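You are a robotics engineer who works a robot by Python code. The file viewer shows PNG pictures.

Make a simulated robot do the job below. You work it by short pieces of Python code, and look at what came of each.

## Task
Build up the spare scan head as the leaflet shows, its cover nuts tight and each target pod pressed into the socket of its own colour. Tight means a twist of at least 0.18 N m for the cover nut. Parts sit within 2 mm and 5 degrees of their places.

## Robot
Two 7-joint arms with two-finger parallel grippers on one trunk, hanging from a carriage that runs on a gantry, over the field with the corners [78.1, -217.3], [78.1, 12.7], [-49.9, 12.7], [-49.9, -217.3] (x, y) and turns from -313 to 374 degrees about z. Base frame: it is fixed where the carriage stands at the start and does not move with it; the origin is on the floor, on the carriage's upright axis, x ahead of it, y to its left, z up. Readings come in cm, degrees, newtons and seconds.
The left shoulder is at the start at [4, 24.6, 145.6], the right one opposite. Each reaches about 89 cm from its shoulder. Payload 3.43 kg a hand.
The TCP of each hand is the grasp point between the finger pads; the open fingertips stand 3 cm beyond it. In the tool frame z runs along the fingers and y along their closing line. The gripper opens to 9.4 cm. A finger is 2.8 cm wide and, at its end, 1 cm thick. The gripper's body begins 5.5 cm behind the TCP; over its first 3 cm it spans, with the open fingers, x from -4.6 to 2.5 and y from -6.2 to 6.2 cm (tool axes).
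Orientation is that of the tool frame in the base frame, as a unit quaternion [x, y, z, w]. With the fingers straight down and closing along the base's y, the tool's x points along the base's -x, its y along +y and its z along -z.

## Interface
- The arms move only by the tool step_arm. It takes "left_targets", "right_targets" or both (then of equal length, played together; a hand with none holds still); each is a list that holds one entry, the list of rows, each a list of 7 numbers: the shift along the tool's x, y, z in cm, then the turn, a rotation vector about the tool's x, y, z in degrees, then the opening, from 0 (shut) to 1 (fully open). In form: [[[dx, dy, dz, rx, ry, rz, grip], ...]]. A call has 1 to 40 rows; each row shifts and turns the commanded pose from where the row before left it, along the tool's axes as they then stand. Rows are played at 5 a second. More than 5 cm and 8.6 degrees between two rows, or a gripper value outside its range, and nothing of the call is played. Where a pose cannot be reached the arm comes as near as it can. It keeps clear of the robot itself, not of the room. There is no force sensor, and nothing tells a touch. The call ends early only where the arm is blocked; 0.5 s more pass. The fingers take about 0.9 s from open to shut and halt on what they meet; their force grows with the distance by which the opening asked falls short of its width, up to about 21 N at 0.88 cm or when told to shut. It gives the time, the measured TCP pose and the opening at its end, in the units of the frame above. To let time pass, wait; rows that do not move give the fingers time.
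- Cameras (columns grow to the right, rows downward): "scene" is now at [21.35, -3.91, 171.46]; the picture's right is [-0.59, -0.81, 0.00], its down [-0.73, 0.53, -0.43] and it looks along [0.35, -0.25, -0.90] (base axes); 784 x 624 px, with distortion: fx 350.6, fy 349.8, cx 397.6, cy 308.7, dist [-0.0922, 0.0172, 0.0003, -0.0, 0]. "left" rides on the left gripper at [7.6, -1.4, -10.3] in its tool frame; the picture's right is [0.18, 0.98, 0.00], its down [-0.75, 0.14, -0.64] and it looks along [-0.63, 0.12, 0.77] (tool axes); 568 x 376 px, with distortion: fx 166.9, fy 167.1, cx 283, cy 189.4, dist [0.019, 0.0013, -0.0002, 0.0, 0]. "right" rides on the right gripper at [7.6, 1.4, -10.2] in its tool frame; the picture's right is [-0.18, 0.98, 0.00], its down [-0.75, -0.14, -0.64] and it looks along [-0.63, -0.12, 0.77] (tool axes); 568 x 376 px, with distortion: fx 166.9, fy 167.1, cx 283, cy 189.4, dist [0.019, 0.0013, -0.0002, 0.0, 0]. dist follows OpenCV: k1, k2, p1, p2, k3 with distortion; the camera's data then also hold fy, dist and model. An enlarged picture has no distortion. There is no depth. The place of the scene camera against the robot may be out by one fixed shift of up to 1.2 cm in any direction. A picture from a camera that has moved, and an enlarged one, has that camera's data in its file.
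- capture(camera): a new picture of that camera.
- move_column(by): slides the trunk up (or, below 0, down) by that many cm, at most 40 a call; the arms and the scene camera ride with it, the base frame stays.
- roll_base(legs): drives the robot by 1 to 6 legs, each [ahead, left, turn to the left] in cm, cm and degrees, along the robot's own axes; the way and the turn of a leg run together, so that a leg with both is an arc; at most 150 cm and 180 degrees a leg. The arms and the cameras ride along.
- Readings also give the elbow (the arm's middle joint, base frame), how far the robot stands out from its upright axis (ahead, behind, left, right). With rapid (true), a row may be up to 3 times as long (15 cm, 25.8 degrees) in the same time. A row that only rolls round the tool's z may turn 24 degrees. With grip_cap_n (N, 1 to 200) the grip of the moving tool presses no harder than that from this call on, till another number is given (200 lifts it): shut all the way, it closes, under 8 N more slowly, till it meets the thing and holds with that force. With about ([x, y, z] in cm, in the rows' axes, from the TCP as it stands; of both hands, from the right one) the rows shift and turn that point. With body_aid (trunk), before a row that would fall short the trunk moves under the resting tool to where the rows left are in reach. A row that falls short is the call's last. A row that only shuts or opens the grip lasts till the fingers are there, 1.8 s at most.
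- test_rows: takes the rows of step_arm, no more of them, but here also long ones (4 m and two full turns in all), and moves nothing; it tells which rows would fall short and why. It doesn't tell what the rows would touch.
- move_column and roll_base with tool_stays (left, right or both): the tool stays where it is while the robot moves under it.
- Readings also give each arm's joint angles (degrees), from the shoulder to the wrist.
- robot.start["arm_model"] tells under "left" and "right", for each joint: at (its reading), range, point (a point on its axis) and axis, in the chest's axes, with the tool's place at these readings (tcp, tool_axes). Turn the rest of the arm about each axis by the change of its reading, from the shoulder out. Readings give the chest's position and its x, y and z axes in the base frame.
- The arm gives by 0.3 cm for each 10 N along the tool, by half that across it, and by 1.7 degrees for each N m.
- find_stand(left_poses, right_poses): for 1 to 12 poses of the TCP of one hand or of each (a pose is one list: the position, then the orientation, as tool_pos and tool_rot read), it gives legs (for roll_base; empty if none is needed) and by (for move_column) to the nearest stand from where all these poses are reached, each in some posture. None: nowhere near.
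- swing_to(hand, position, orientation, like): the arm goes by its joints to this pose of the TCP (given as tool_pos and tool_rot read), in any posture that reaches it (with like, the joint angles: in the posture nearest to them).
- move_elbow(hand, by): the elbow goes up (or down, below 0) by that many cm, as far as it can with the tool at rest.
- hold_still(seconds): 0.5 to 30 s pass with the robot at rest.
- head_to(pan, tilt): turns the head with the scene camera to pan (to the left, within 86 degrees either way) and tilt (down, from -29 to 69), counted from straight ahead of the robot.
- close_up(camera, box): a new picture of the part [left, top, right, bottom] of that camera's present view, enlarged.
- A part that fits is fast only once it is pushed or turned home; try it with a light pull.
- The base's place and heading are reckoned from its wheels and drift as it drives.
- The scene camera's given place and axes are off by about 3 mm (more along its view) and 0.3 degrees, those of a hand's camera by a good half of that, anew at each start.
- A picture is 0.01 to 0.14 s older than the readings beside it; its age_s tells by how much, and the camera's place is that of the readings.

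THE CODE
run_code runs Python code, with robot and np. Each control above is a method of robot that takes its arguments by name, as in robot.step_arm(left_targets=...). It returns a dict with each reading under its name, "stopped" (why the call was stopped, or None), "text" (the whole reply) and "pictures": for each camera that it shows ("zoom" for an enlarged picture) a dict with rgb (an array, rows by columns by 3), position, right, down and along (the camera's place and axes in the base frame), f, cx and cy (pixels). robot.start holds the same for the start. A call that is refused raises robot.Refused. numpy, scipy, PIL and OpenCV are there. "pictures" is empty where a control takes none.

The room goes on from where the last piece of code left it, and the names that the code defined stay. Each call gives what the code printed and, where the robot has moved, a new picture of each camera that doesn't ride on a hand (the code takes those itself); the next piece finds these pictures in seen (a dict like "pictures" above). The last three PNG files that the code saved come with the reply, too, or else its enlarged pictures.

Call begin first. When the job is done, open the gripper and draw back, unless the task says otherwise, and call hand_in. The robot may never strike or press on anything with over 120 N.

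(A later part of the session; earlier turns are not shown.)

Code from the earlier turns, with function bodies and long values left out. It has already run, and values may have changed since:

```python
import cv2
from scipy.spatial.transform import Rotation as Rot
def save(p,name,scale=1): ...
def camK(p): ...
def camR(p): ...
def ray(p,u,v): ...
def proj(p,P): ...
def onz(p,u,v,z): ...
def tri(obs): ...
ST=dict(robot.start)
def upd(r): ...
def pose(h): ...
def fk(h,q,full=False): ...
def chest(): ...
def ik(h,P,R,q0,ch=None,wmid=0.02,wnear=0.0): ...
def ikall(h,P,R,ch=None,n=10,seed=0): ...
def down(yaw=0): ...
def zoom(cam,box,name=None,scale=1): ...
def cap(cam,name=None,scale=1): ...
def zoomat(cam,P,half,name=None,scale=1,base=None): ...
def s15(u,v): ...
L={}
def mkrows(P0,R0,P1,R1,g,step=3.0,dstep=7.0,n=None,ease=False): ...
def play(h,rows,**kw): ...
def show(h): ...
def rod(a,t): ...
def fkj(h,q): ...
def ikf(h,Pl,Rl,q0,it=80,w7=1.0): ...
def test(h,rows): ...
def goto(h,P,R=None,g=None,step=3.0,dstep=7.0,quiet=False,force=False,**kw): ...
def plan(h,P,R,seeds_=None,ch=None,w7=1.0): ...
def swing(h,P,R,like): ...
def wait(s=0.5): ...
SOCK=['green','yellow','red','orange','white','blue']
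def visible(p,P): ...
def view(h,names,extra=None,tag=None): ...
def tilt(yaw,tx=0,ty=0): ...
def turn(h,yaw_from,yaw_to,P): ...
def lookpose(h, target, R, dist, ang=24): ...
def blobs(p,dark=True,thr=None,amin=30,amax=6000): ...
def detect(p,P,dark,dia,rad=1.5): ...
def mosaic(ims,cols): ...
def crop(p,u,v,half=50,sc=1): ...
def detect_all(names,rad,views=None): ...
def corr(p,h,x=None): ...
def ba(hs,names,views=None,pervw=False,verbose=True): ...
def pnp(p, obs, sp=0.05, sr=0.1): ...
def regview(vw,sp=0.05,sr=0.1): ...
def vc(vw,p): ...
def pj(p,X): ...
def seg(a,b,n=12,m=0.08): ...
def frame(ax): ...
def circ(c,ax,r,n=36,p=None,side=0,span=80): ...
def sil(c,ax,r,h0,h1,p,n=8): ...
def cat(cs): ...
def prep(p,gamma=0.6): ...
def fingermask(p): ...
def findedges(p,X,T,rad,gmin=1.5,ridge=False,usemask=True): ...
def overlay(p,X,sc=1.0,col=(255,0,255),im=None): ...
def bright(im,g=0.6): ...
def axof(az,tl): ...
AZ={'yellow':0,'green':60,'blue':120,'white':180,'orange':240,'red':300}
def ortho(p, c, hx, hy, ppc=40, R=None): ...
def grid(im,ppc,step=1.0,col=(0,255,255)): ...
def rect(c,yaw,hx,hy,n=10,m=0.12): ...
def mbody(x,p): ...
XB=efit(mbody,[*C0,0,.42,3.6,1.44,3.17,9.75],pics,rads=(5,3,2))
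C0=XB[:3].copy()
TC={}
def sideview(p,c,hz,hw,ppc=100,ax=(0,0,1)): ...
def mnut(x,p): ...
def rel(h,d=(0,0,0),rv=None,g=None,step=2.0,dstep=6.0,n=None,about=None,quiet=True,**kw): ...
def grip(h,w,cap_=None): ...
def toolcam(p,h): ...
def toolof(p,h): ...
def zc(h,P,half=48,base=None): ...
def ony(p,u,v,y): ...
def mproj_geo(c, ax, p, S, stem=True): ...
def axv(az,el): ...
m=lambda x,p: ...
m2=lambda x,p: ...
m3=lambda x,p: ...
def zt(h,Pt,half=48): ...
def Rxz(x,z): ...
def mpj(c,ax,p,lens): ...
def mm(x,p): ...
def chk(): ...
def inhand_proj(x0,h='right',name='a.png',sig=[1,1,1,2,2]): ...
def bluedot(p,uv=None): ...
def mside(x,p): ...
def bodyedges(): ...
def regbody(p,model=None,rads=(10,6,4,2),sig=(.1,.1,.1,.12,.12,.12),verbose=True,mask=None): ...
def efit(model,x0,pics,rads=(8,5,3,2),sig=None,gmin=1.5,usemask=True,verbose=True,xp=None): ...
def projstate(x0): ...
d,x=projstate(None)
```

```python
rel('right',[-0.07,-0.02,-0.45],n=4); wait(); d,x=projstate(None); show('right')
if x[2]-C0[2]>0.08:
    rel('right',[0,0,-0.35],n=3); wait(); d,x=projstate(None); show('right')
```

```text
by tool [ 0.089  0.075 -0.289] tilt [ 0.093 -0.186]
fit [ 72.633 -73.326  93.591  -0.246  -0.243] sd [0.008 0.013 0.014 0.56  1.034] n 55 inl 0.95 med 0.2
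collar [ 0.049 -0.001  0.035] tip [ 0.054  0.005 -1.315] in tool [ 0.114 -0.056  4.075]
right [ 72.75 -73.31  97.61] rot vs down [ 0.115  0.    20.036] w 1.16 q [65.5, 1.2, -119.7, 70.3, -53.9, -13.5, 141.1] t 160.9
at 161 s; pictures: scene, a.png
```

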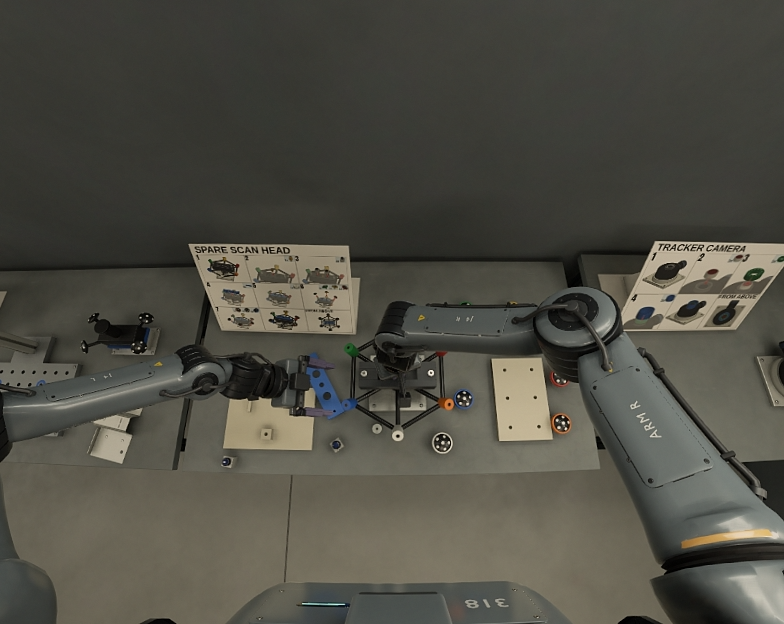

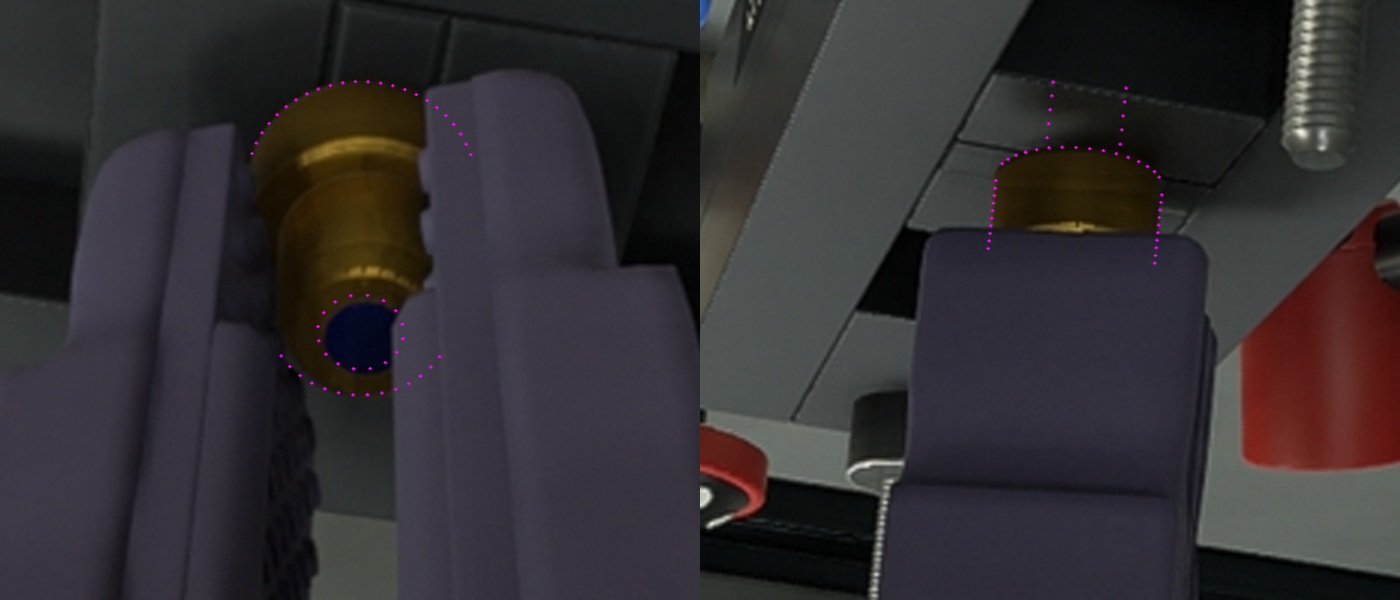

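```python
rel('right',[0,0,-0.35],n=3); wait(); d,x=projstate(None); show('right')
rel('right',[-0.05,0,0.45],n=2); wait(); show('right')
grip('right',0,2); wait()
rel('right',[0,0,0.6],n=4); wait(); show('right')
zl=regbody(zc('left',C0+[0,0,1]),verbose=False); im1=zl['rgb']
grip('right',3.5,200); rel('right',[0,0,5]); wait()
zr=regbody(zc('right',C0+[0,0,1]),verbose=False); zl=regbody(zc('left',C0+[0,0,1]),verbose=False)
X,e=tri([(zr,*bluedot(zr)),(zl,*bluedot(zl))]); print(X-C0,e)
save(mosaic([im1,zl['rgb'],zr['rgb']],2),'a.png',1.2)
```

```text
by tool [ 0.063  0.062 -0.501] tilt [ 0.061 -0.13 ]
fit [ 72.745 -73.319  93.304  -4.23   -0.63 ] sd [0.012 0.012 0.017 0.52  0.586] n 39 inl 0.72 med 0.38
collar [ 0.161  0.006 -0.252] tip [ 0.261  0.021 -1.602] in tool [-0.023 -0.085  4.151]
right [ 72.61 -73.35  97.57] rot vs down [ 0.     0.    20.149] w 1.16 q [65.2, 1.1, -119.8, 70.0, -53.7, -13.7, 140.9] t 162.2
right [ 72.6  -73.36  97.56] rot vs down [ 0.23  -0.115 20.036] w 1.16 q [65.2, 1.3, -119.7, 70.3, -53.6, -14.0, 140.9] t 163.3
width 1.26
right [ 72.46 -73.22  97.94] rot vs down [ 0.345  0.23  19.923] w 1.28 q [65.6, 1.7, -119.2, 71.2, -54.3, -13.9, 141.3] t 166.8
width 3.46
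[0.039 0.023 2.17 ] [0.004, 0.004]
at 169 s; pictures: scene, a.png
```

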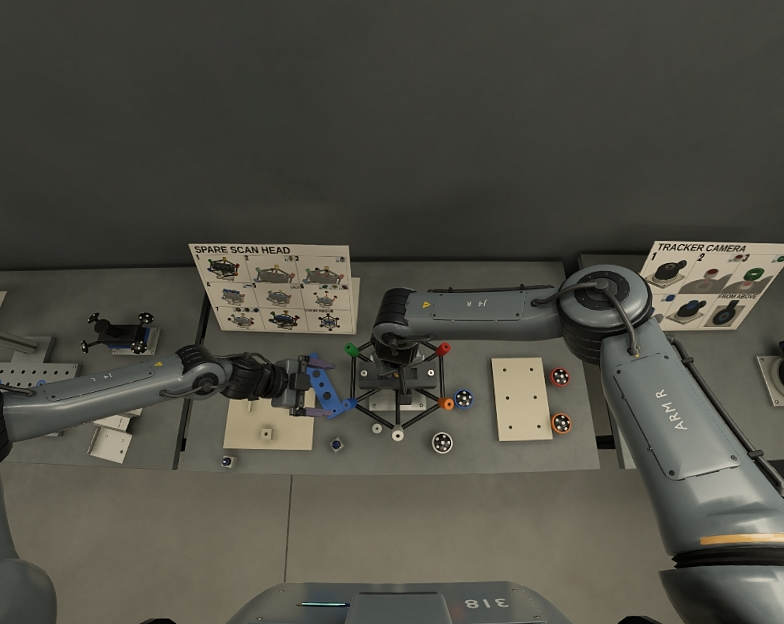

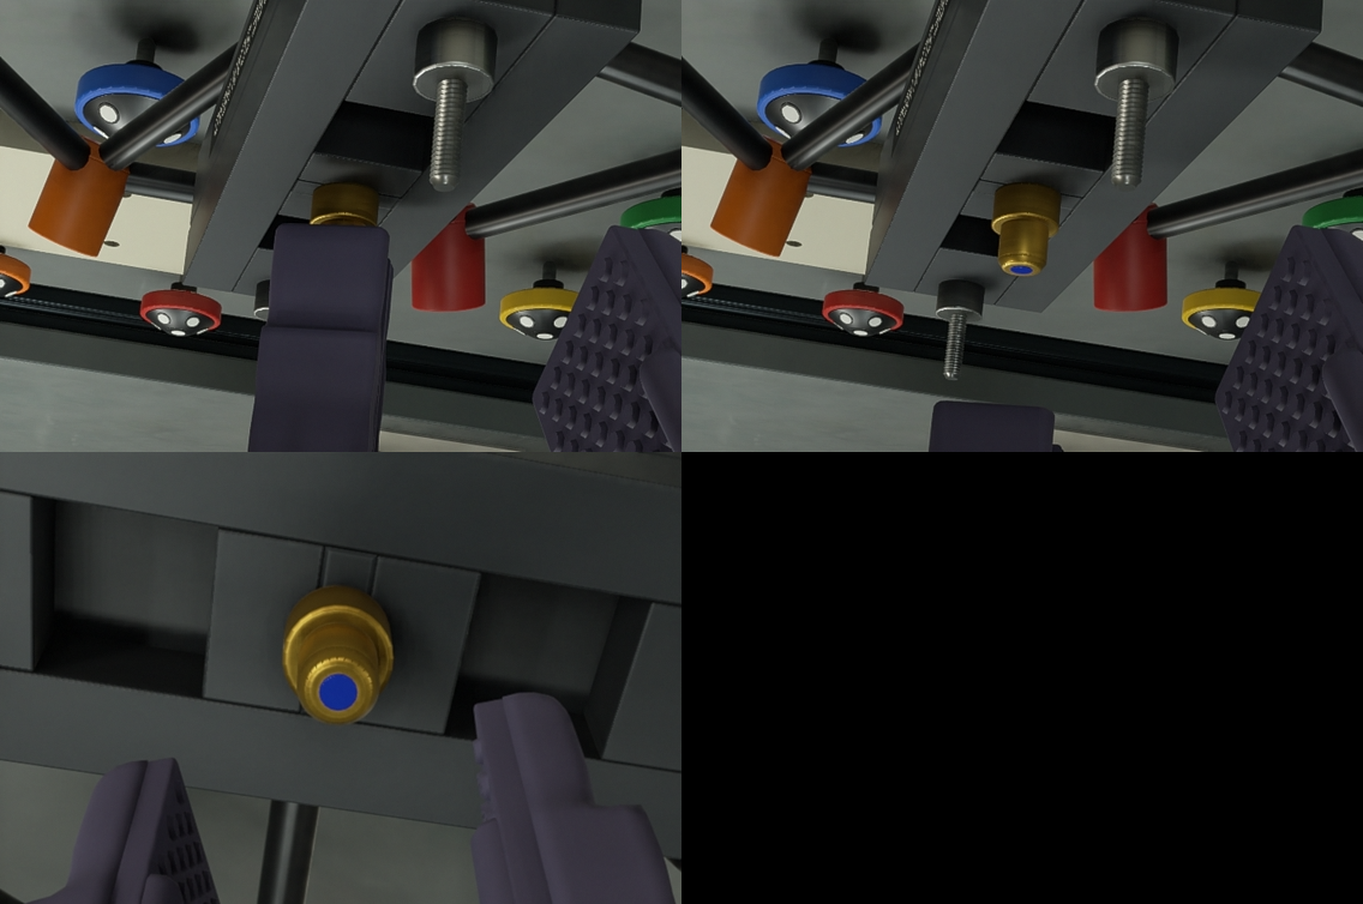

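```python
def obspose(h,target,az,el,dist,ang=22):
    # camera at azimuth/elevation from target, camera on the lower side of the hand
    a=np.radians(az); u=np.array([np.cos(a),np.sin(a),0]); e=np.radians(el); cam=np.array(target)+dist*(u*np.cos(e)+[0,0,np.sin(e)])
    k=np.radians(el+ang); z=-u*np.cos(k)-np.array([0,0,np.sin(k)]); xx=u*np.sin(k)-np.array([0,0,np.cos(k)])
    R=Rxz(xx,z); return cam-R.apply(TC[h][0]),R
for az in(200,215,230):
    P,R=obspose('right',C0,az,25,33); print(az,P,plan('right',P,R,[ST['right_joint angles']]))
goto('right',[70,-88,108],down(30),g=1)
P,R=obspose('right',C0,215,25,33); goto('right',P,R)
goto('left',[60,-50,104],down(-60))
cv=[]
for yw,P in((-30,[54,-55,95]),(-120,[57,-54,95])):
    goto('left',P,down(yw)); wait(); cv.append(view('left',['cam2','nut2']))
save(mosaic([v['z']['cam2']['rgb'] for v in cv],2),'a.png',1.3)
```

```text
200 [ 56.728 -80.545 104.992] []
215 [ 59.136 -84.403 104.992] [(array([  7.,  53., -86., 121.,  31., -37.,  29.]), 23, array([  40., -123.,  134.]))]
230 [ 62.462 -87.506 104.992] [(array([ 19.,  61., -87., 119.,   7., -25.,  40.]), 25, array([  44., -126.,  139.]))]
err [0.2  0.14 0.16] [-0.132 -0.392 -0.204] q [81.1, 29.1, -121.5, 107.8, -57.6, -18.2, 135.8] w 9.39
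err [-0.326 -0.297  0.028] [-0.16   0.262  0.127] q [46.9, 44.5, -136.4, 119.9, 50.1, -44.0, 45.8] w 9.39
err [0.24 0.33 0.1 ] [ 0.099 -0.057 -0.356] q [61.8, 51.0, -112.7, 117.7, -55.4, -35.4, 88.8] w 9.37
err [ 0.16 -0.24  0.08] [ 0.081 -0.14  -0.018] q [45.6, 40.2, -112.7, 106.2, -43.1, -45.1, 113.4] w 9.37
err [ 0.03  0.   -0.21] [-0.057  0.099 -0.254] q [56.5, 36.1, -124.8, 103.6, -39.0, -37.3, 28.1] w 9.37
at 181 s; pictures: scene, a.png
```

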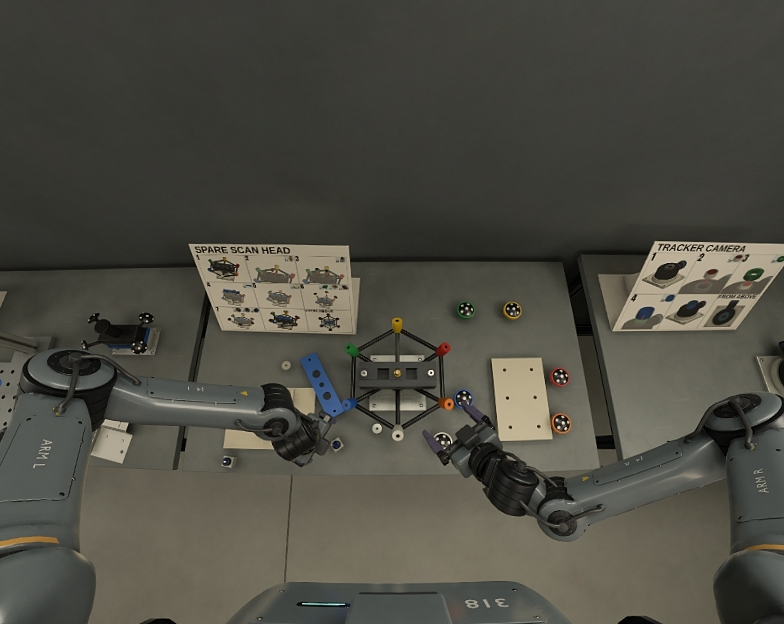

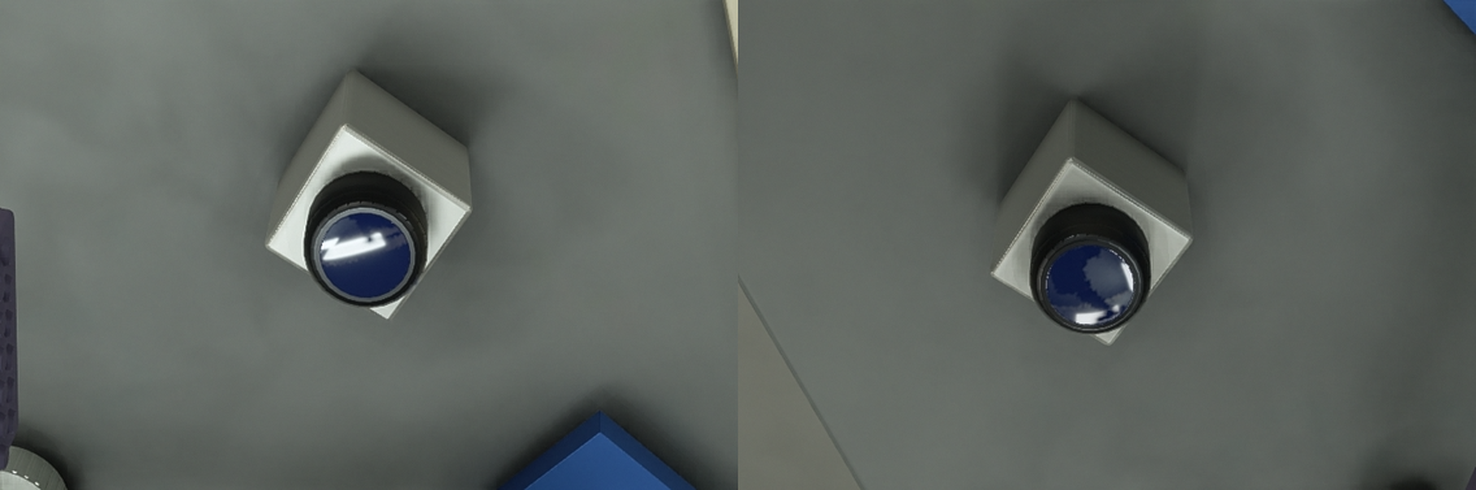

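```python
pa,pb=[vc(v,v['z']['cam2']) for v in cv]
k=1.3
lens,e=tri([(pa,365/k,255/k),(pb,(1090-738)/k,284/k)]); print('lens',lens,e)
for zt_ in(82.8,83.0):
    A=[onz(pa,u/k,v/k,zt_) for u,v in((345,124),(472,209),(389,319),(265,245))]; B=[onz(pb,(u-738)/k,v/k,zt_) for u,v in((1072,156),(1193,238),(1109,345),(990,273))]
    print(np.array(A)[:,:2].ravel(),np.array(B)[:,:2].ravel())
def boxedges(c,R,hx,hy,hz,p,n=8,m=.15,silonly=False):
    # c: centre of top face; box extends hz below; visible edges only
    v=R.inv().apply(p['position']-c); out=[]
    vis={('x',1):v[0]>hx,('x',-1):v[0]<-hx,('y',1):v[1]>hy,('y',-1):v[1]<-hy,('z',1):v[2]>0,('z',-1):v[2]<-hz}
    def add(a,b,f1,f2):
        if (vis[f1]!=vis[f2]) or (vis[f1] and not silonly and (f1[0]=='z' or f2[0]=='z')): out.append(seg(c+R.apply(a),c+R.apply(b),n,m))
    for s in(1,-1):
        for zz,sz in((0,1),(-hz,-1)):
            add([s*hx,-hy,zz],[s*hx,hy,zz],('x',s),('z',sz)); add([-hx,s*hy,zz],[hx,s*hy,zz],('y',s),('z',sz))
        for t in(1,-1): add([s*hx,t*hy,0],[s*hx,t*hy,-hz],('x',s),('y',t))
    return out
def yawR(a): return Rot.from_euler('z',a,degrees=True)
A=np.array(A); d=A[1]-A[0]; yw0=np.degrees(np.arctan2(d[1],d[0]))%90; print(yw0)
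def mcam(x,p): return cat(boxedges(x[:3],yawR(x[3]),x[4],x[4],x[5],p)+[circ(x[:3]+[0,0,x[6]],[0,0,1],x[7],24,p,-1,80),circ(x[:3],[0,0,1],x[7],16,p,1,70)])
xc=efit(mcam,[*lens[:2],83,yw0,1.4,3,lens[2]-83-.1,1.1],[pa,pb],rads=(10,6,4,3))
save(np.hstack([overlay(p,mcam(xc,p)[0],2.5)[100:800,400:1050] for p in(pa,pb)]),'a.png')
```

```text
lens [ 55.582 -56.974  84.243] [0.002, 0.002]
[ 53.818 -56.717  56.009 -55.115  57.568 -57.3    55.395 -58.933] [ 55.866 -55.218  57.435 -57.438  55.215 -59.058  53.609 -56.839]
[ 53.755 -56.682  55.926 -55.094  57.471 -57.259  55.318 -58.877] [ 55.898 -55.142  57.453 -57.341  55.253 -58.947  53.662 -56.748]
36.18385793908126
fit [ 55.57  -56.98   83.121  36.314   1.35    2.92    0.988   1.051] sd [0.003 0.004 0.014 0.276 0.003 0.025 0.025 0.006] n 194 inl 0.88 med 0.43
at 181 s; pictures: a.png
```

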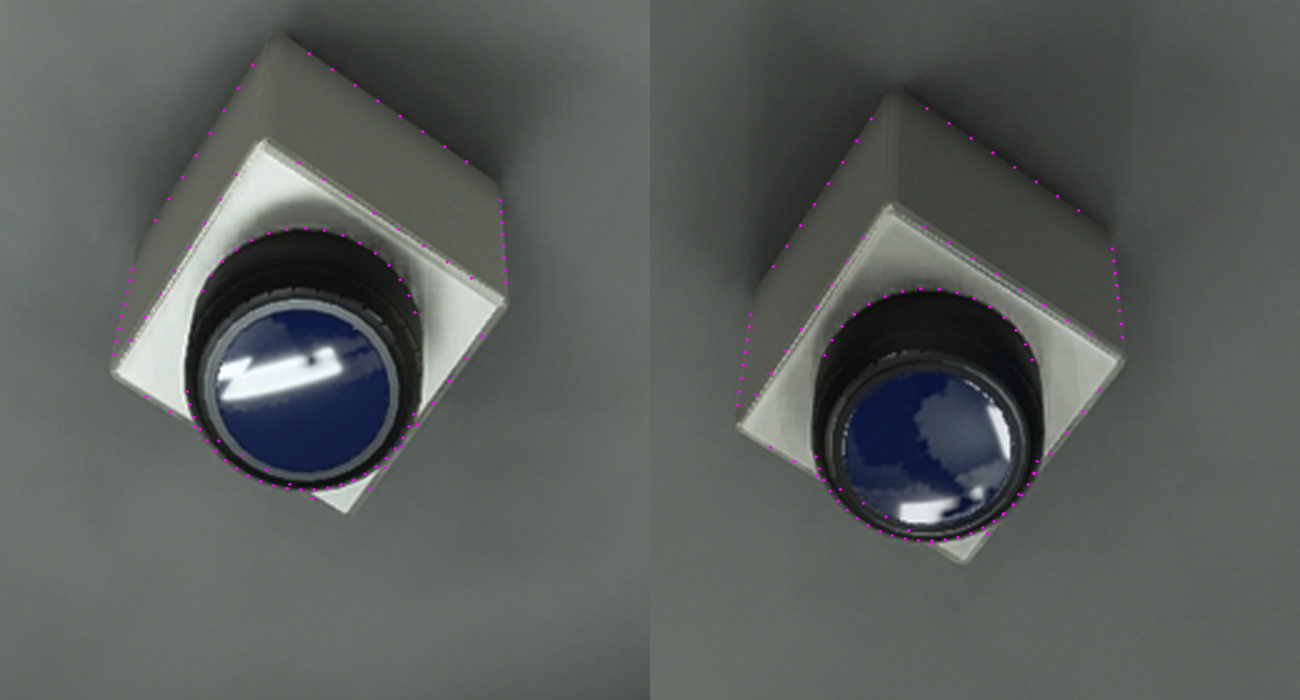

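```python
SC=np.array([1.36,2.95,1.0,1.055])
def mcam2(c,R,p,silonly=False):
    ax=R.apply([0,0,1])
    return cat(boxedges(c,R,SC[0],SC[0],SC[1],p,silonly=silonly)+[circ(c+ax*SC[2],ax,SC[3],24,p,-1,80),circ(c,ax,SC[3],16,p,1,70)])
def locate_cam(c0,yaw0,h='left',rads=(14,8,5,3)):
    z=zc(h,c0); m=lambda x,p: mcam2(np.r_[x[:2],c0[2]],yawR(x[2]),p)
    x=efit(m,[*c0[:2],yaw0],[z],rads=rads,sig=[1,1,10]); save(overlay(z,m(x,z)[0],1.5),'a.png')
    P,R=toolof(z,h); c=np.r_[x[:2],c0[2]]; t=R.inv().apply(c-P); ty=R.apply([0,1,0]); dy=(x[2]-np.degrees(np.arctan2(ty[1],ty[0]))+45)%90-45
    print('in tool',t,'yaw diff',round(dy,2)); return c,x[2],t,R,dy
cc=np.r_[xc[:2],83.08]; yw=xc[3]
goto('left',[*cc[:2],89.5],down(yw-180),g=4.6/9.4); wait()
cc,yw,t,R,dy=locate_cam(cc,yw)
rel('left',R.apply(t-[0,0,3.2]),[0,0,dy],step=1.0); wait()
cc,yw,t,R,dy=locate_cam(cc,yw); show('left')
```

```text
err [ 0.08  0.01 -0.06] [ 0.071 -0.218  0.048] q [49.5, 28.4, -124.6, 92.8, -34.3, -37.3, 2.9] w 4.6
Traceback (most recent call last):
  File "code53", line 8, in locate_cam
    x=efit(m,[*c0[:2],yaw0],[z],rads=rads,sig=[1,1,10]); save(overlay(z,m(x,z)[0],1.5),'a.png')
  File "code45", line 9, in efit
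    s=least_squares(f,x,x_scale=np.minimum(sig,1)); x=s.x
  File "code45", line 8, in f
    r=raw(y); return np.r_[np.sign(r)*cc*np.sqrt(np.log1p((r/cc)**2)),(y-xp)/sig]
  File "code45", line 6, in raw
    def raw(y): return np.concatenate([(((pj(p,model(y,p)[0])-e[0])*e[1]).sum(1))[e[2]] for p,e in zip(pics,E)])
                                          ~~~~~~~~~~~~~~~~~~~^~~~~
ValueError: operands could not be broadcast together with shapes (96,2) (104,2)
at 183 s; pictures: scene, 658_zoom.png
```

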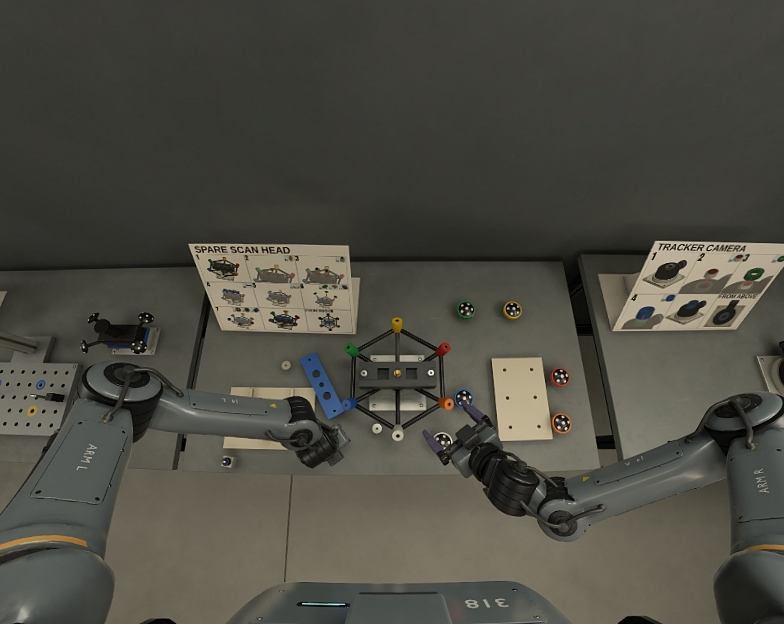

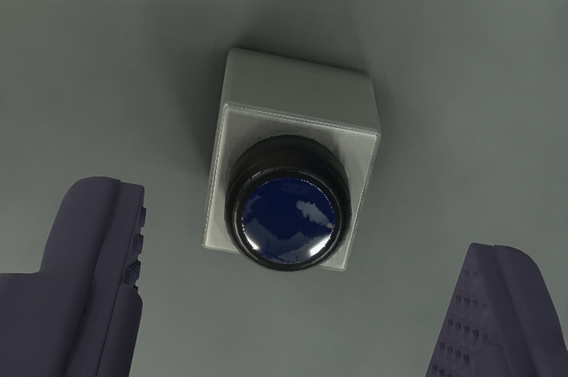

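```python
def boxedges(c,R,hx,hy,hz,p,n=8,m=.15,silonly=False,ref=None):
    c0,R0=ref or (c,R)
    v=R0.inv().apply(p['position']-c0); out=[]; e=0.6
    vis={('x',1):v[0]>hx+e,('x',-1):v[0]<-hx-e,('y',1):v[1]>hy+e,('y',-1):v[1]<-hy-e,('z',1):v[2]>0,('z',-1):v[2]<-hz}
    M=R.as_matrix()
    def add(a,b,f1,f2):
        if (vis[f1]!=vis[f2]) or (vis[f1] and not silonly and (f1[0]=='z' or f2[0]=='z')): out.append(seg(c+M@a,c+M@b,n,m))
    for s in(1,-1):
        for zz,sz in((0,1),(-hz,-1)):
            add([s*hx,-hy,zz],[s*hx,hy,zz],('x',s),('z',sz)); add([-hx,s*hy,zz],[hx,s*hy,zz],('y',s),('z',sz))
        for t in(1,-1): add([s*hx,t*hy,0],[s*hx,t*hy,-hz],('x',s),('y',t))
    return out
def mcam2(c,R,p,silonly=False,ref=None):
    ax=R.apply([0,0,1])
    return cat(boxedges(c,R,SC[0],SC[0],SC[1],p,silonly=silonly,ref=ref)+[circ(c+ax*SC[2],ax,SC[3],24,p,-1,80),circ(c,ax,SC[3],16,p,1,70)])
def locate_cam(c0,yaw0,h='left',rads=(14,8,5,3)):
    z=zc(h,c0); m=lambda x,p: mcam2(np.r_[x[:2],c0[2]],yawR(x[2]),p,ref=(c0,yawR(yaw0)))
    x=efit(m,[*c0[:2],yaw0],[z],rads=rads,sig=[1,1,10]); save(overlay(z,m(x,z)[0],1.5),'a.png')
    P,R=toolof(z,h); c=np.r_[x[:2],c0[2]]; t=R.inv().apply(c-P); ty=R.apply([0,1,0]); dy=(x[2]-np.degrees(np.arctan2(ty[1],ty[0]))+45)%90-45
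    print('in tool',t,'yaw diff',round(dy,2)); return c,x[2],t,R,dy
cc,yw,t,R,dy=locate_cam(cc,yw)
rel('left',R.apply(t-[0,0,3.2]),[0,0,dy],step=1.0); wait()
cc,yw,t,R,dy=locate_cam(cc,yw); show('left')
```

```text
fit [ 55.524 -56.954  37.286] sd [0.004 0.004 0.265] n 93 inl 0.61 med 0.76
in tool [ 0.069 -0.11   6.365] yaw diff 0.93
fit [ 55.578 -57.024  36.429] sd [0.003 0.003 0.302] n 92 inl 0.68 med 0.81
in tool [0.049 0.036 3.159] yaw diff -1.09
left [ 55.55 -56.79  86.18] rot vs down [   0.15     0.    -142.442] w 4.6 q [46.2, 26.1, -124.9, 85.5, -30.4, -34.7, 0.5] t 184.2
at 184 s; pictures: scene, a.png
```

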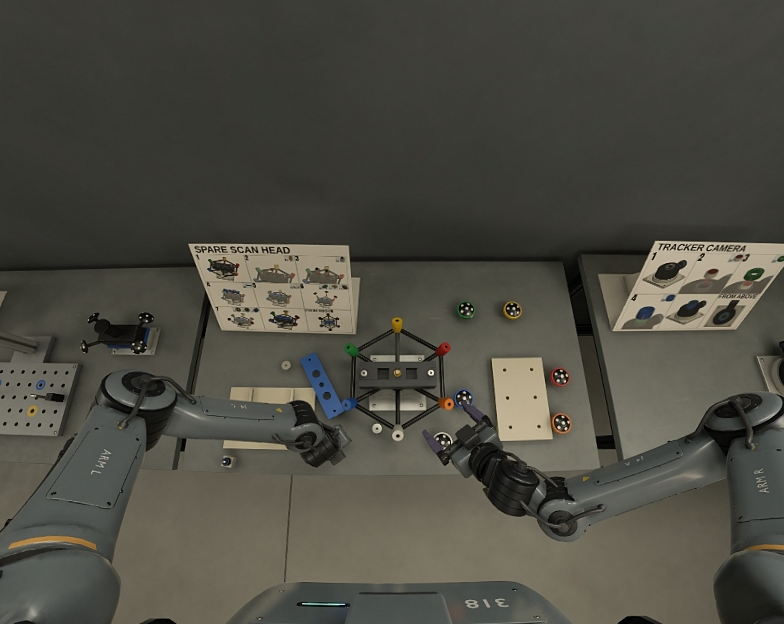

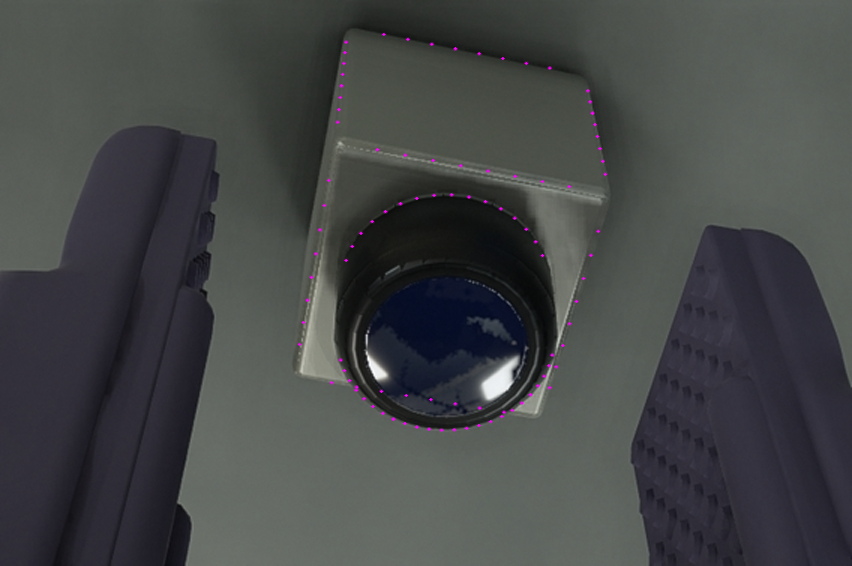

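```python
rel('left',R.apply(t-[0,0,2.2]),[0,0,-0.7],step=.5); wait(); show('left')
grip('left',0,7); grip('left',0,200)
rel('left',[0,0,3],step=1); rel('left',[-2,2,15],step=3); wait(); show('left')
PKR=C0+yawR(XB[3]).apply([0,-3.6,0]); PKL=C0+yawR(XB[3]).apply([0,3.6,0])
Rins=down(-90)
goto('left',[*PKR[:2],104],Rins,step=2.5)
goto('left',PKR+[0,0,1.2+5.2],Rins,step=1.5); wait()
zl=regbody(zc('left',PKR+[0,0,2],70)); zr=regbody(zc('right',PKR+[0,0,2]))
save(np.hstack([overlay(zl,bodyedges()[0]),overlay(zr,bodyedges()[0])]),'a.png',1.3)
```

```text
left [ 55.58 -56.75  85.32] rot vs down [   0.302    0.    -143.42 ] w 4.6 q [45.6, 25.2, -125.4, 83.3, -29.3, -33.7, -1.1] t 185.6
width 2.76
width 2.72
left [ 53.66 -54.73 103.39] rot vs down [   0.302    0.    -143.42 ] w 2.71 q [60.7, 40.8, -120.7, 122.0, -54.8, -44.3, 19.6] t 191.2
err [-0.138 -0.275 -0.16 ] [ 0.243 -0.081  0.162] q [59.4, 2.0, -97.5, 72.5, -72.1, -26.7, 68.6] w 2.71
err [ 0.082  0.085 -0.026] [-0.162 -0.162 -0.   ] q [56.6, 1.1, -99.7, 66.5, -66.0, -26.4, 62.6] w 2.71
fit [-0.05  -0.075  0.033 -0.019 -0.026 -0.025] sd [0.036 0.036 0.031 0.1   0.109 0.109] n 49 inl 0.73 med 0.47
fit [-0.054 -0.11  -0.003  0.086 -0.039  0.06 ] sd [0.051 0.048 0.04  0.078 0.088 0.073] n 115 inl 0.94 med 0.41
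at 195 s; pictures: scene, a.png
```

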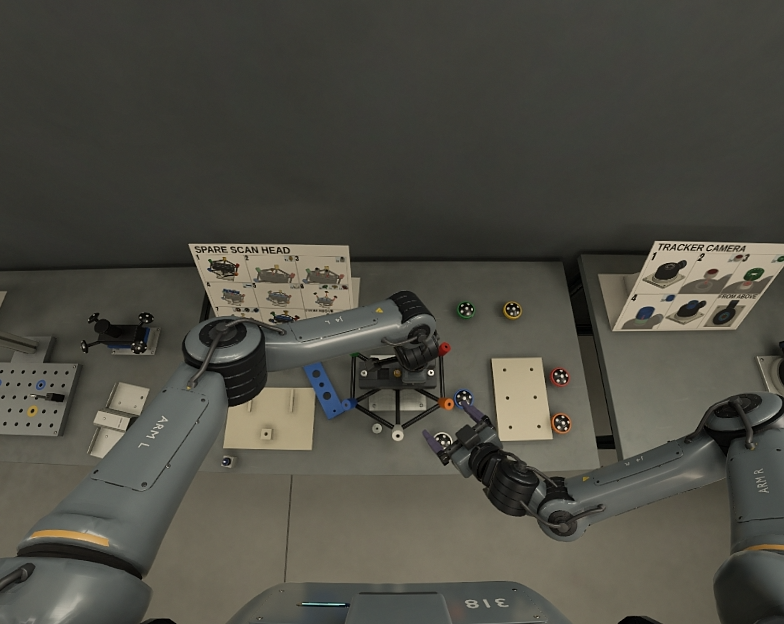

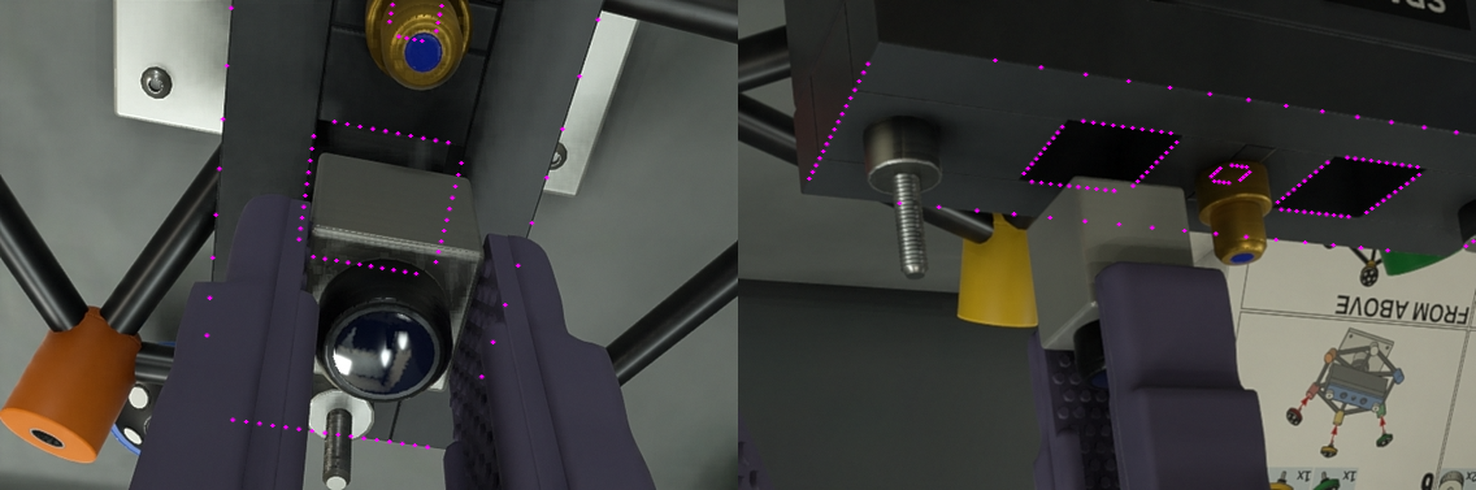

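```python
def hullmask(p,X,solids,marg=4):
    uv=pj(p,X); k=np.ones(len(X),bool)
    for S in solids:
        hl=cv2.convexHull(pj(p,S).astype(np.float32))
        k&=np.array([cv2.pointPolygonTest(hl,(float(u),float(v)),True)<-marg for u,v in uv])
    return k
def boxpts(c,R,hx,hy,z0,z1): return c+R.apply([[a*hx,b*hy,z] for a in(1,-1) for b in(1,-1) for z in(z0,z1)])
def cylpts(c,ax,r,h0,h1): ax=np.array(ax,float); return np.vstack([circ(np.array(c)+ax*h,ax,r,16)[0] for h in(h0,h1)])
RB=yawR(XB[3]); ZAX=np.array([0,0,1.])
def bodymodel(p,pockets=(1,-1)):
    cs=rect(C0,XB[3],XB[7],XB[8],40,.03)
    for s in pockets: cs+=rect(C0+RB.apply([0,3.604*s,0]),XB[3],XB[6],XB[6],12)
    X,T=cat(cs)
    sol=[cylpts(C0,ZAX,.92,0,1),cylpts(C0,ZAX,.68,1,2.2)]+[cylpts(np.r_[L[n][:2],C0[2]],ZAX,r,0,hh) for n in('studL','studR') for r,hh in((.82,1),(.32,3.3))]
    k=hullmask(p,X,sol); X,T=X[k],T[k]
    cs=[(X,T)]
    for n in SOCK:
        ax=axof(AZ[n],30); c=L[n]-ax*.04
        cs+=[circ(c,ax,1.39,14,p,-1,80)]+sil(c,ax,1.39,-1.6,-.3,p,5)
    for n in('studL','studR'): cs+=sil(np.r_[L[n][:2],C0[2]],ZAX,.297,2.2,2.9,p,4)
    return cat(cs)
def register(ps,modelf,solids=(),rads=(8,5,3,2),sig=(.1,.1,.1,.12,.12,.12),verbose=True):
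    R=camR(ps[0]); t=np.array(ps[0]['position']); X,T=modelf(ps[0])
    k=(((X-t)@R[:,2])>3); X,T=X[k],T[k]
    k=hullmask(ps[0],X,solids); X,T=X[k],T[k]
    def m(x,p_):
        dR=R@Rot.from_rotvec(np.radians(x[3:])).as_matrix().T@R.T
        return (X-t-R@x[:3])@dR.T+t, T@dR.T
    x=efit(m,np.zeros(6),ps,rads=rads,sig=sig,verbose=verbose)
    return [corr(p,None,x) for p in ps],X
def camstate(PK,pockets=(1,-1),extra=(),verbose=False):
    P,R=pose('left'); Rb=R*down(-90).inv(); g=P+R.apply([0,0,2.2])
    sol=[boxpts(g,Rb,1.5,1.5,-3.1,1.3)]+list(extra)
    b=cap('left'); pl,Xl=register([zc('left',PK+[0,0,1.5],48,b),zc('left',PK+[0,0,1.5],110,b)],lambda p:bodymodel(p,pockets),sol,verbose=verbose)
    b=cap('right'); pr_,Xr=register([zc('right',PK+[0,0,1.5],48,b)],lambda p:bodymodel(p,pockets),sol,verbose=verbose)
    zl,zr=pl[0],pr_[0]
    P,R=toolof(zl,'left'); Rb=R*down(-90).inv(); g=P+R.apply([0,0,2.2])
    def m(x,p):
        Rk=Rot.from_rotvec(np.radians(x[3:6]))*Rb; c=x[:3]; ax=Rk.apply([0,0,1])
        cs=boxedges(c,Rk,x[6],x[6],2.95,p,n=10,silonly=True,ref=(g,Rb))
        X,T=cat(cs); X0=cat(boxedges(g,Rb,1.36,1.36,2.95,p,n=10,silonly=True,ref=(g,Rb)))[0]
        k=(X0[:,2]>C0[2]+.1)&(X0[:,2]<g[2]-.2); cs=[(X[k],T[k])]
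        if p is zl: cs+=[circ(c+ax*SC[2],ax,SC[3],24,p,-1,80),circ(c,ax,SC[3],16,p,1,70)]
        return cat(cs)
    x=efit(m,[*g,0,0,0,1.36],[zl,zr],rads=(10,6,4,3),sig=[.4,.4,.4,1,1,1,.03],verbose=verbose)
    Rk=Rot.from_rotvec(np.radians(x[3:6]))*Rb; bot=x[:3]+Rk.apply([0,0,-2.95])-PK; rv=np.degrees((Rk*RB.inv()).as_rotvec())
    print('bottom',bot,'top',x[:3]-PK,'rot',rv,'in tool',R.inv().apply(x[:3]-P),'half',x[6].round(3),'tool rot',np.degrees((Rb*RB.inv()).as_rotvec()))
    save(np.hstack([overlay(p,m(x,p)[0],1.3,im=overlay(p,XX,1.3,(0,255,255))) for p,XX in((zl,Xl),(zr,Xr))]),'a.png')
    return bot,rv,x
bot,rv,x=camstate(PKR,verbose=True)
```

```text
fit [-0.043 -0.071  0.009 -0.001 -0.053 -0.013] sd [0.028 0.03  0.018 0.087 0.079 0.068] n 126 inl 0.97 med 0.22
fit [-0.12  -0.107  0.038  0.112  0.061  0.132] sd [0.033 0.036 0.031 0.06  0.052 0.056] n 197 inl 0.94 med 0.39
fit [ 72.661 -76.93   97.74   -0.494   0.185   0.573   1.385] sd [0.005 0.005 0.008 0.167 0.218 0.361 0.003] n 92 inl 0.84 med 0.39
bottom [ 0.072 -0.044  1.235] top [ 0.073 -0.005  4.184] rot [-0.772  0.029  0.521] in tool [-0.112 -0.023  2.282] half 1.385 tool rot [-0.279 -0.154 -0.053]
at 195 s; pictures: a.png
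```

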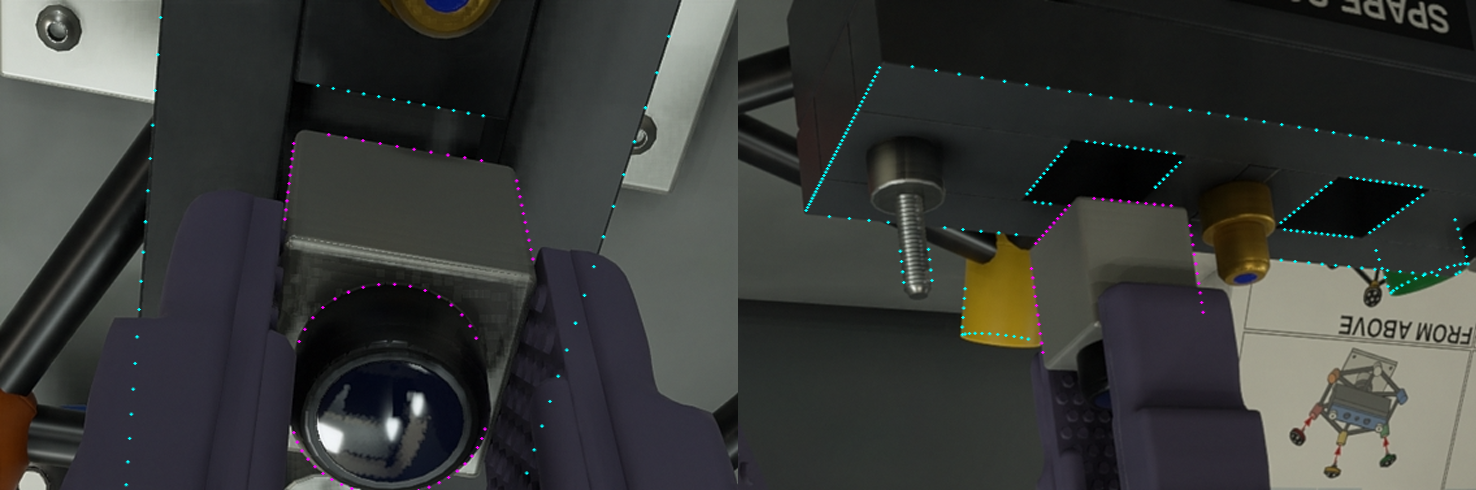

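```python
rel('left',-bot+[0,0,0.3],[0.55,0,-0.3],about=PKR+bot,n=3); wait(); bot,rv,x=camstate(PKR)
for i in range(3):
    if np.abs(bot[:2]).max()<0.03: break
    rel('left',[-bot[0]*.8,-bot[1]*.8,0.2-bot[2]],n=1); wait(); bot,rv,x=camstate(PKR)
```

```text
bottom [-0.     0.004  0.324] top [0.015 0.042 3.274] rot [-0.728  0.288  0.16 ] in tool [-0.106 -0.025  2.269] half 1.389 tool rot [ 0.11   0.29  -0.556]
at 197 s; pictures: scene, a.png
```

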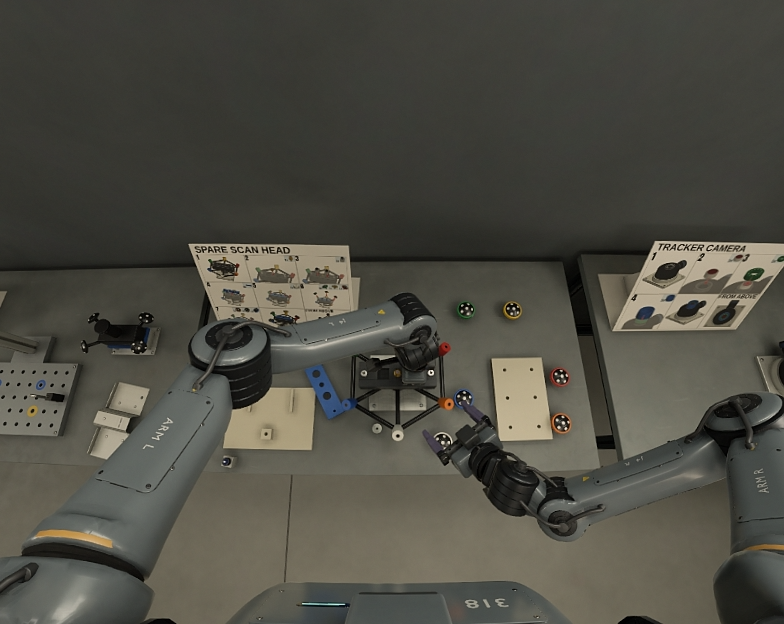

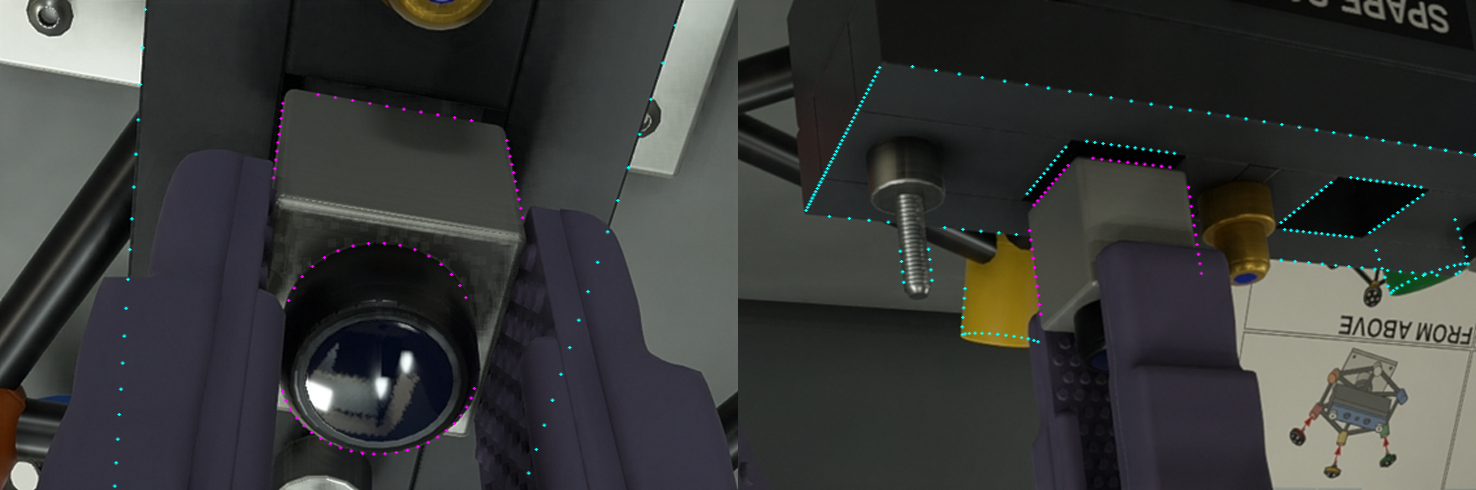

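```python
rel('left',[0,0,-0.7],n=5); wait(); bot,rv,x=camstate(PKR)
if bot[2]<-0.25:
    rel('left',[-bot[0]*.5,-bot[1]*.5,-0.9],n=5); wait(); bot,rv,x=camstate(PKR)
show('left')
```

```text
bottom [-0.034 -0.039 -0.36 ] top [-0.009 -0.067  2.589] rot [0.535 0.484 0.428] in tool [-0.123 -0.016  2.322] half 1.383 tool rot [ 0.158  0.249 -0.574]
bottom [-0.063  0.046 -1.428] top [ 0.017 -0.042  1.52 ] rot [1.727 1.523 1.323] in tool [-0.149  0.025  2.459] half 1.383 tool rot [ 0.202  0.067 -0.458]
left [ 72.67 -76.79  97.54] rot vs down [  0.127   0.255 -90.405] w 2.71 q [55.5, -1.0, -102.8, 61.3, -62.5, -24.5, 60.0] t 200.3
at 200 s; pictures: scene, a.png
```

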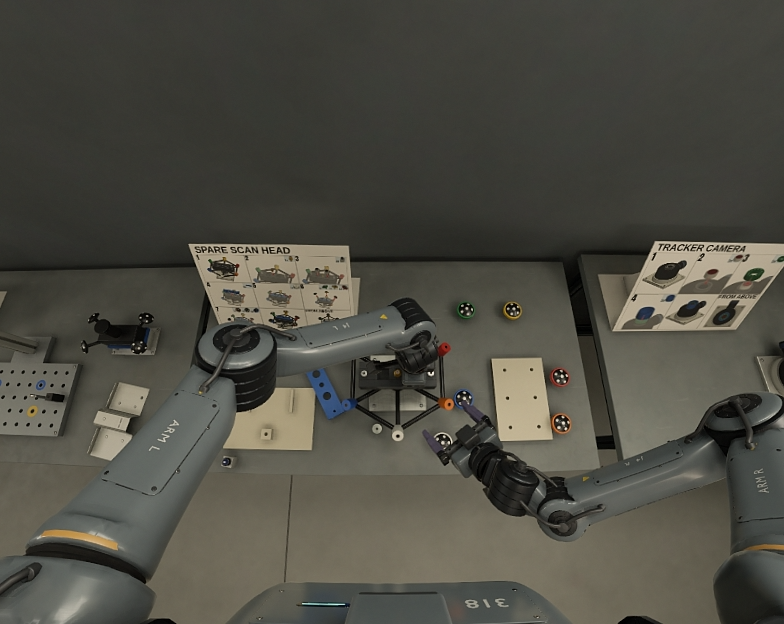

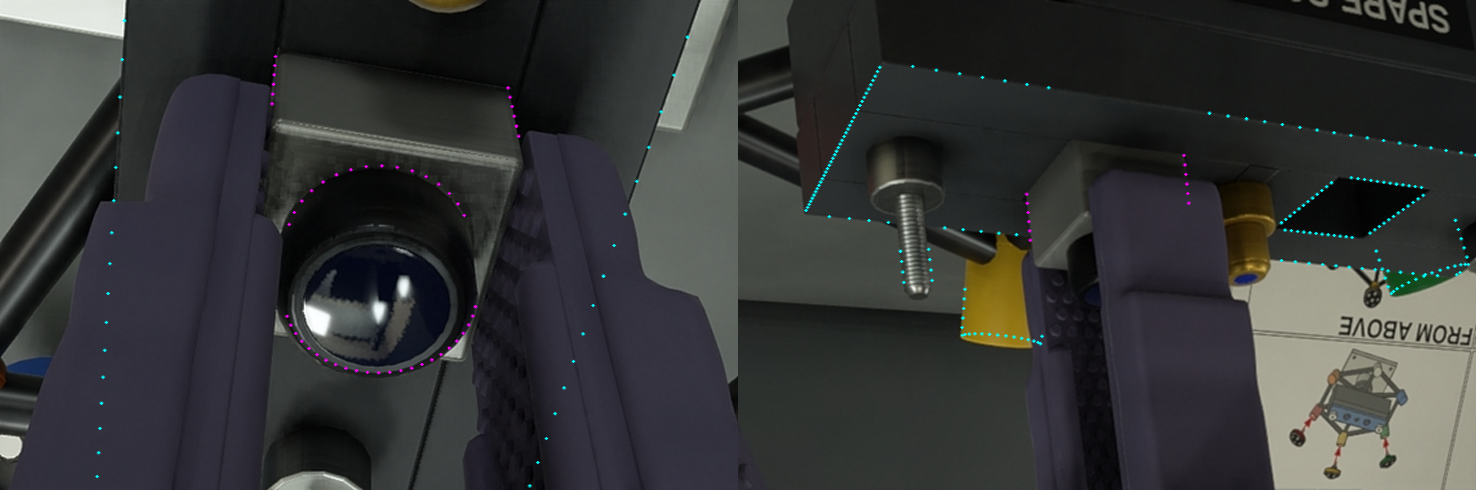

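```python
rel('left',[0,0,-0.7],n=5); wait(); show('left')
rel('left',[0,0,-0.3],n=3); wait(); show('left')
im0=zc('right',PKR+[0,0,1])['rgb']
rel('left',[0,0,0.15],n=1)
grip('left',4.5); rel('left',[0,0,6]); wait()
def seatedcam(PK,pockets):
    g=PK+[0,0,1.0]; sol=[boxpts(PK_,RB,1.5,1.5,0,2.3) for PK_ in(PKL,PKR)]
    b=cap('left'); pl,Xl=register([zc('left',PK+[0,0,1.5],48,b),zc('left',PK+[0,0,1.5],110,b)],lambda p:bodymodel(p,pockets),sol,verbose=False)
    b=cap('right'); pr_,Xr=register([zc('right',PK+[0,0,1.5],48,b)],lambda p:bodymodel(p,pockets),sol,verbose=False)
    def m(x,p):
        c=x[:3]; return cat(rect(c,x[3],1.36,1.36,8,.15)+[circ(c+ZAX*SC[2],ZAX,SC[3],24,p,-1,80),circ(c,ZAX,SC[3],16,p,1,70)])
    x=efit(m,[*g,0],[pl[0],pr_[0]],rads=(8,5,3),sig=[.3,.3,.3,2]); print('top',x[:3]-PK)
    return [overlay(p,m(x,p)[0]) for p in(pl[0],pr_[0])]
save(mosaic([im0]+seatedcam(PKR,(1,)),2),'a.png',1.2)
```

```text
left [ 72.56 -76.72  96.85] rot vs down [  0.127   0.255 -90.405] w 2.71 q [54.9, -1.5, -103.2, 59.7, -61.5, -24.3, 58.9] t 202.1
left [ 72.57 -76.74  96.84] rot vs down [  0.127   0.255 -90.486] w 2.71 q [54.8, -1.6, -103.2, 59.5, -61.6, -24.2, 58.8] t 203.4
width 4.49
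fit [ 72.542 -76.916  94.589   1.23 ] sd [0.005 0.004 0.006 0.456] n 136 inl 0.58 med 0.83
top [-0.046  0.01   1.033]
at 206 s; pictures: scene, a.png
```

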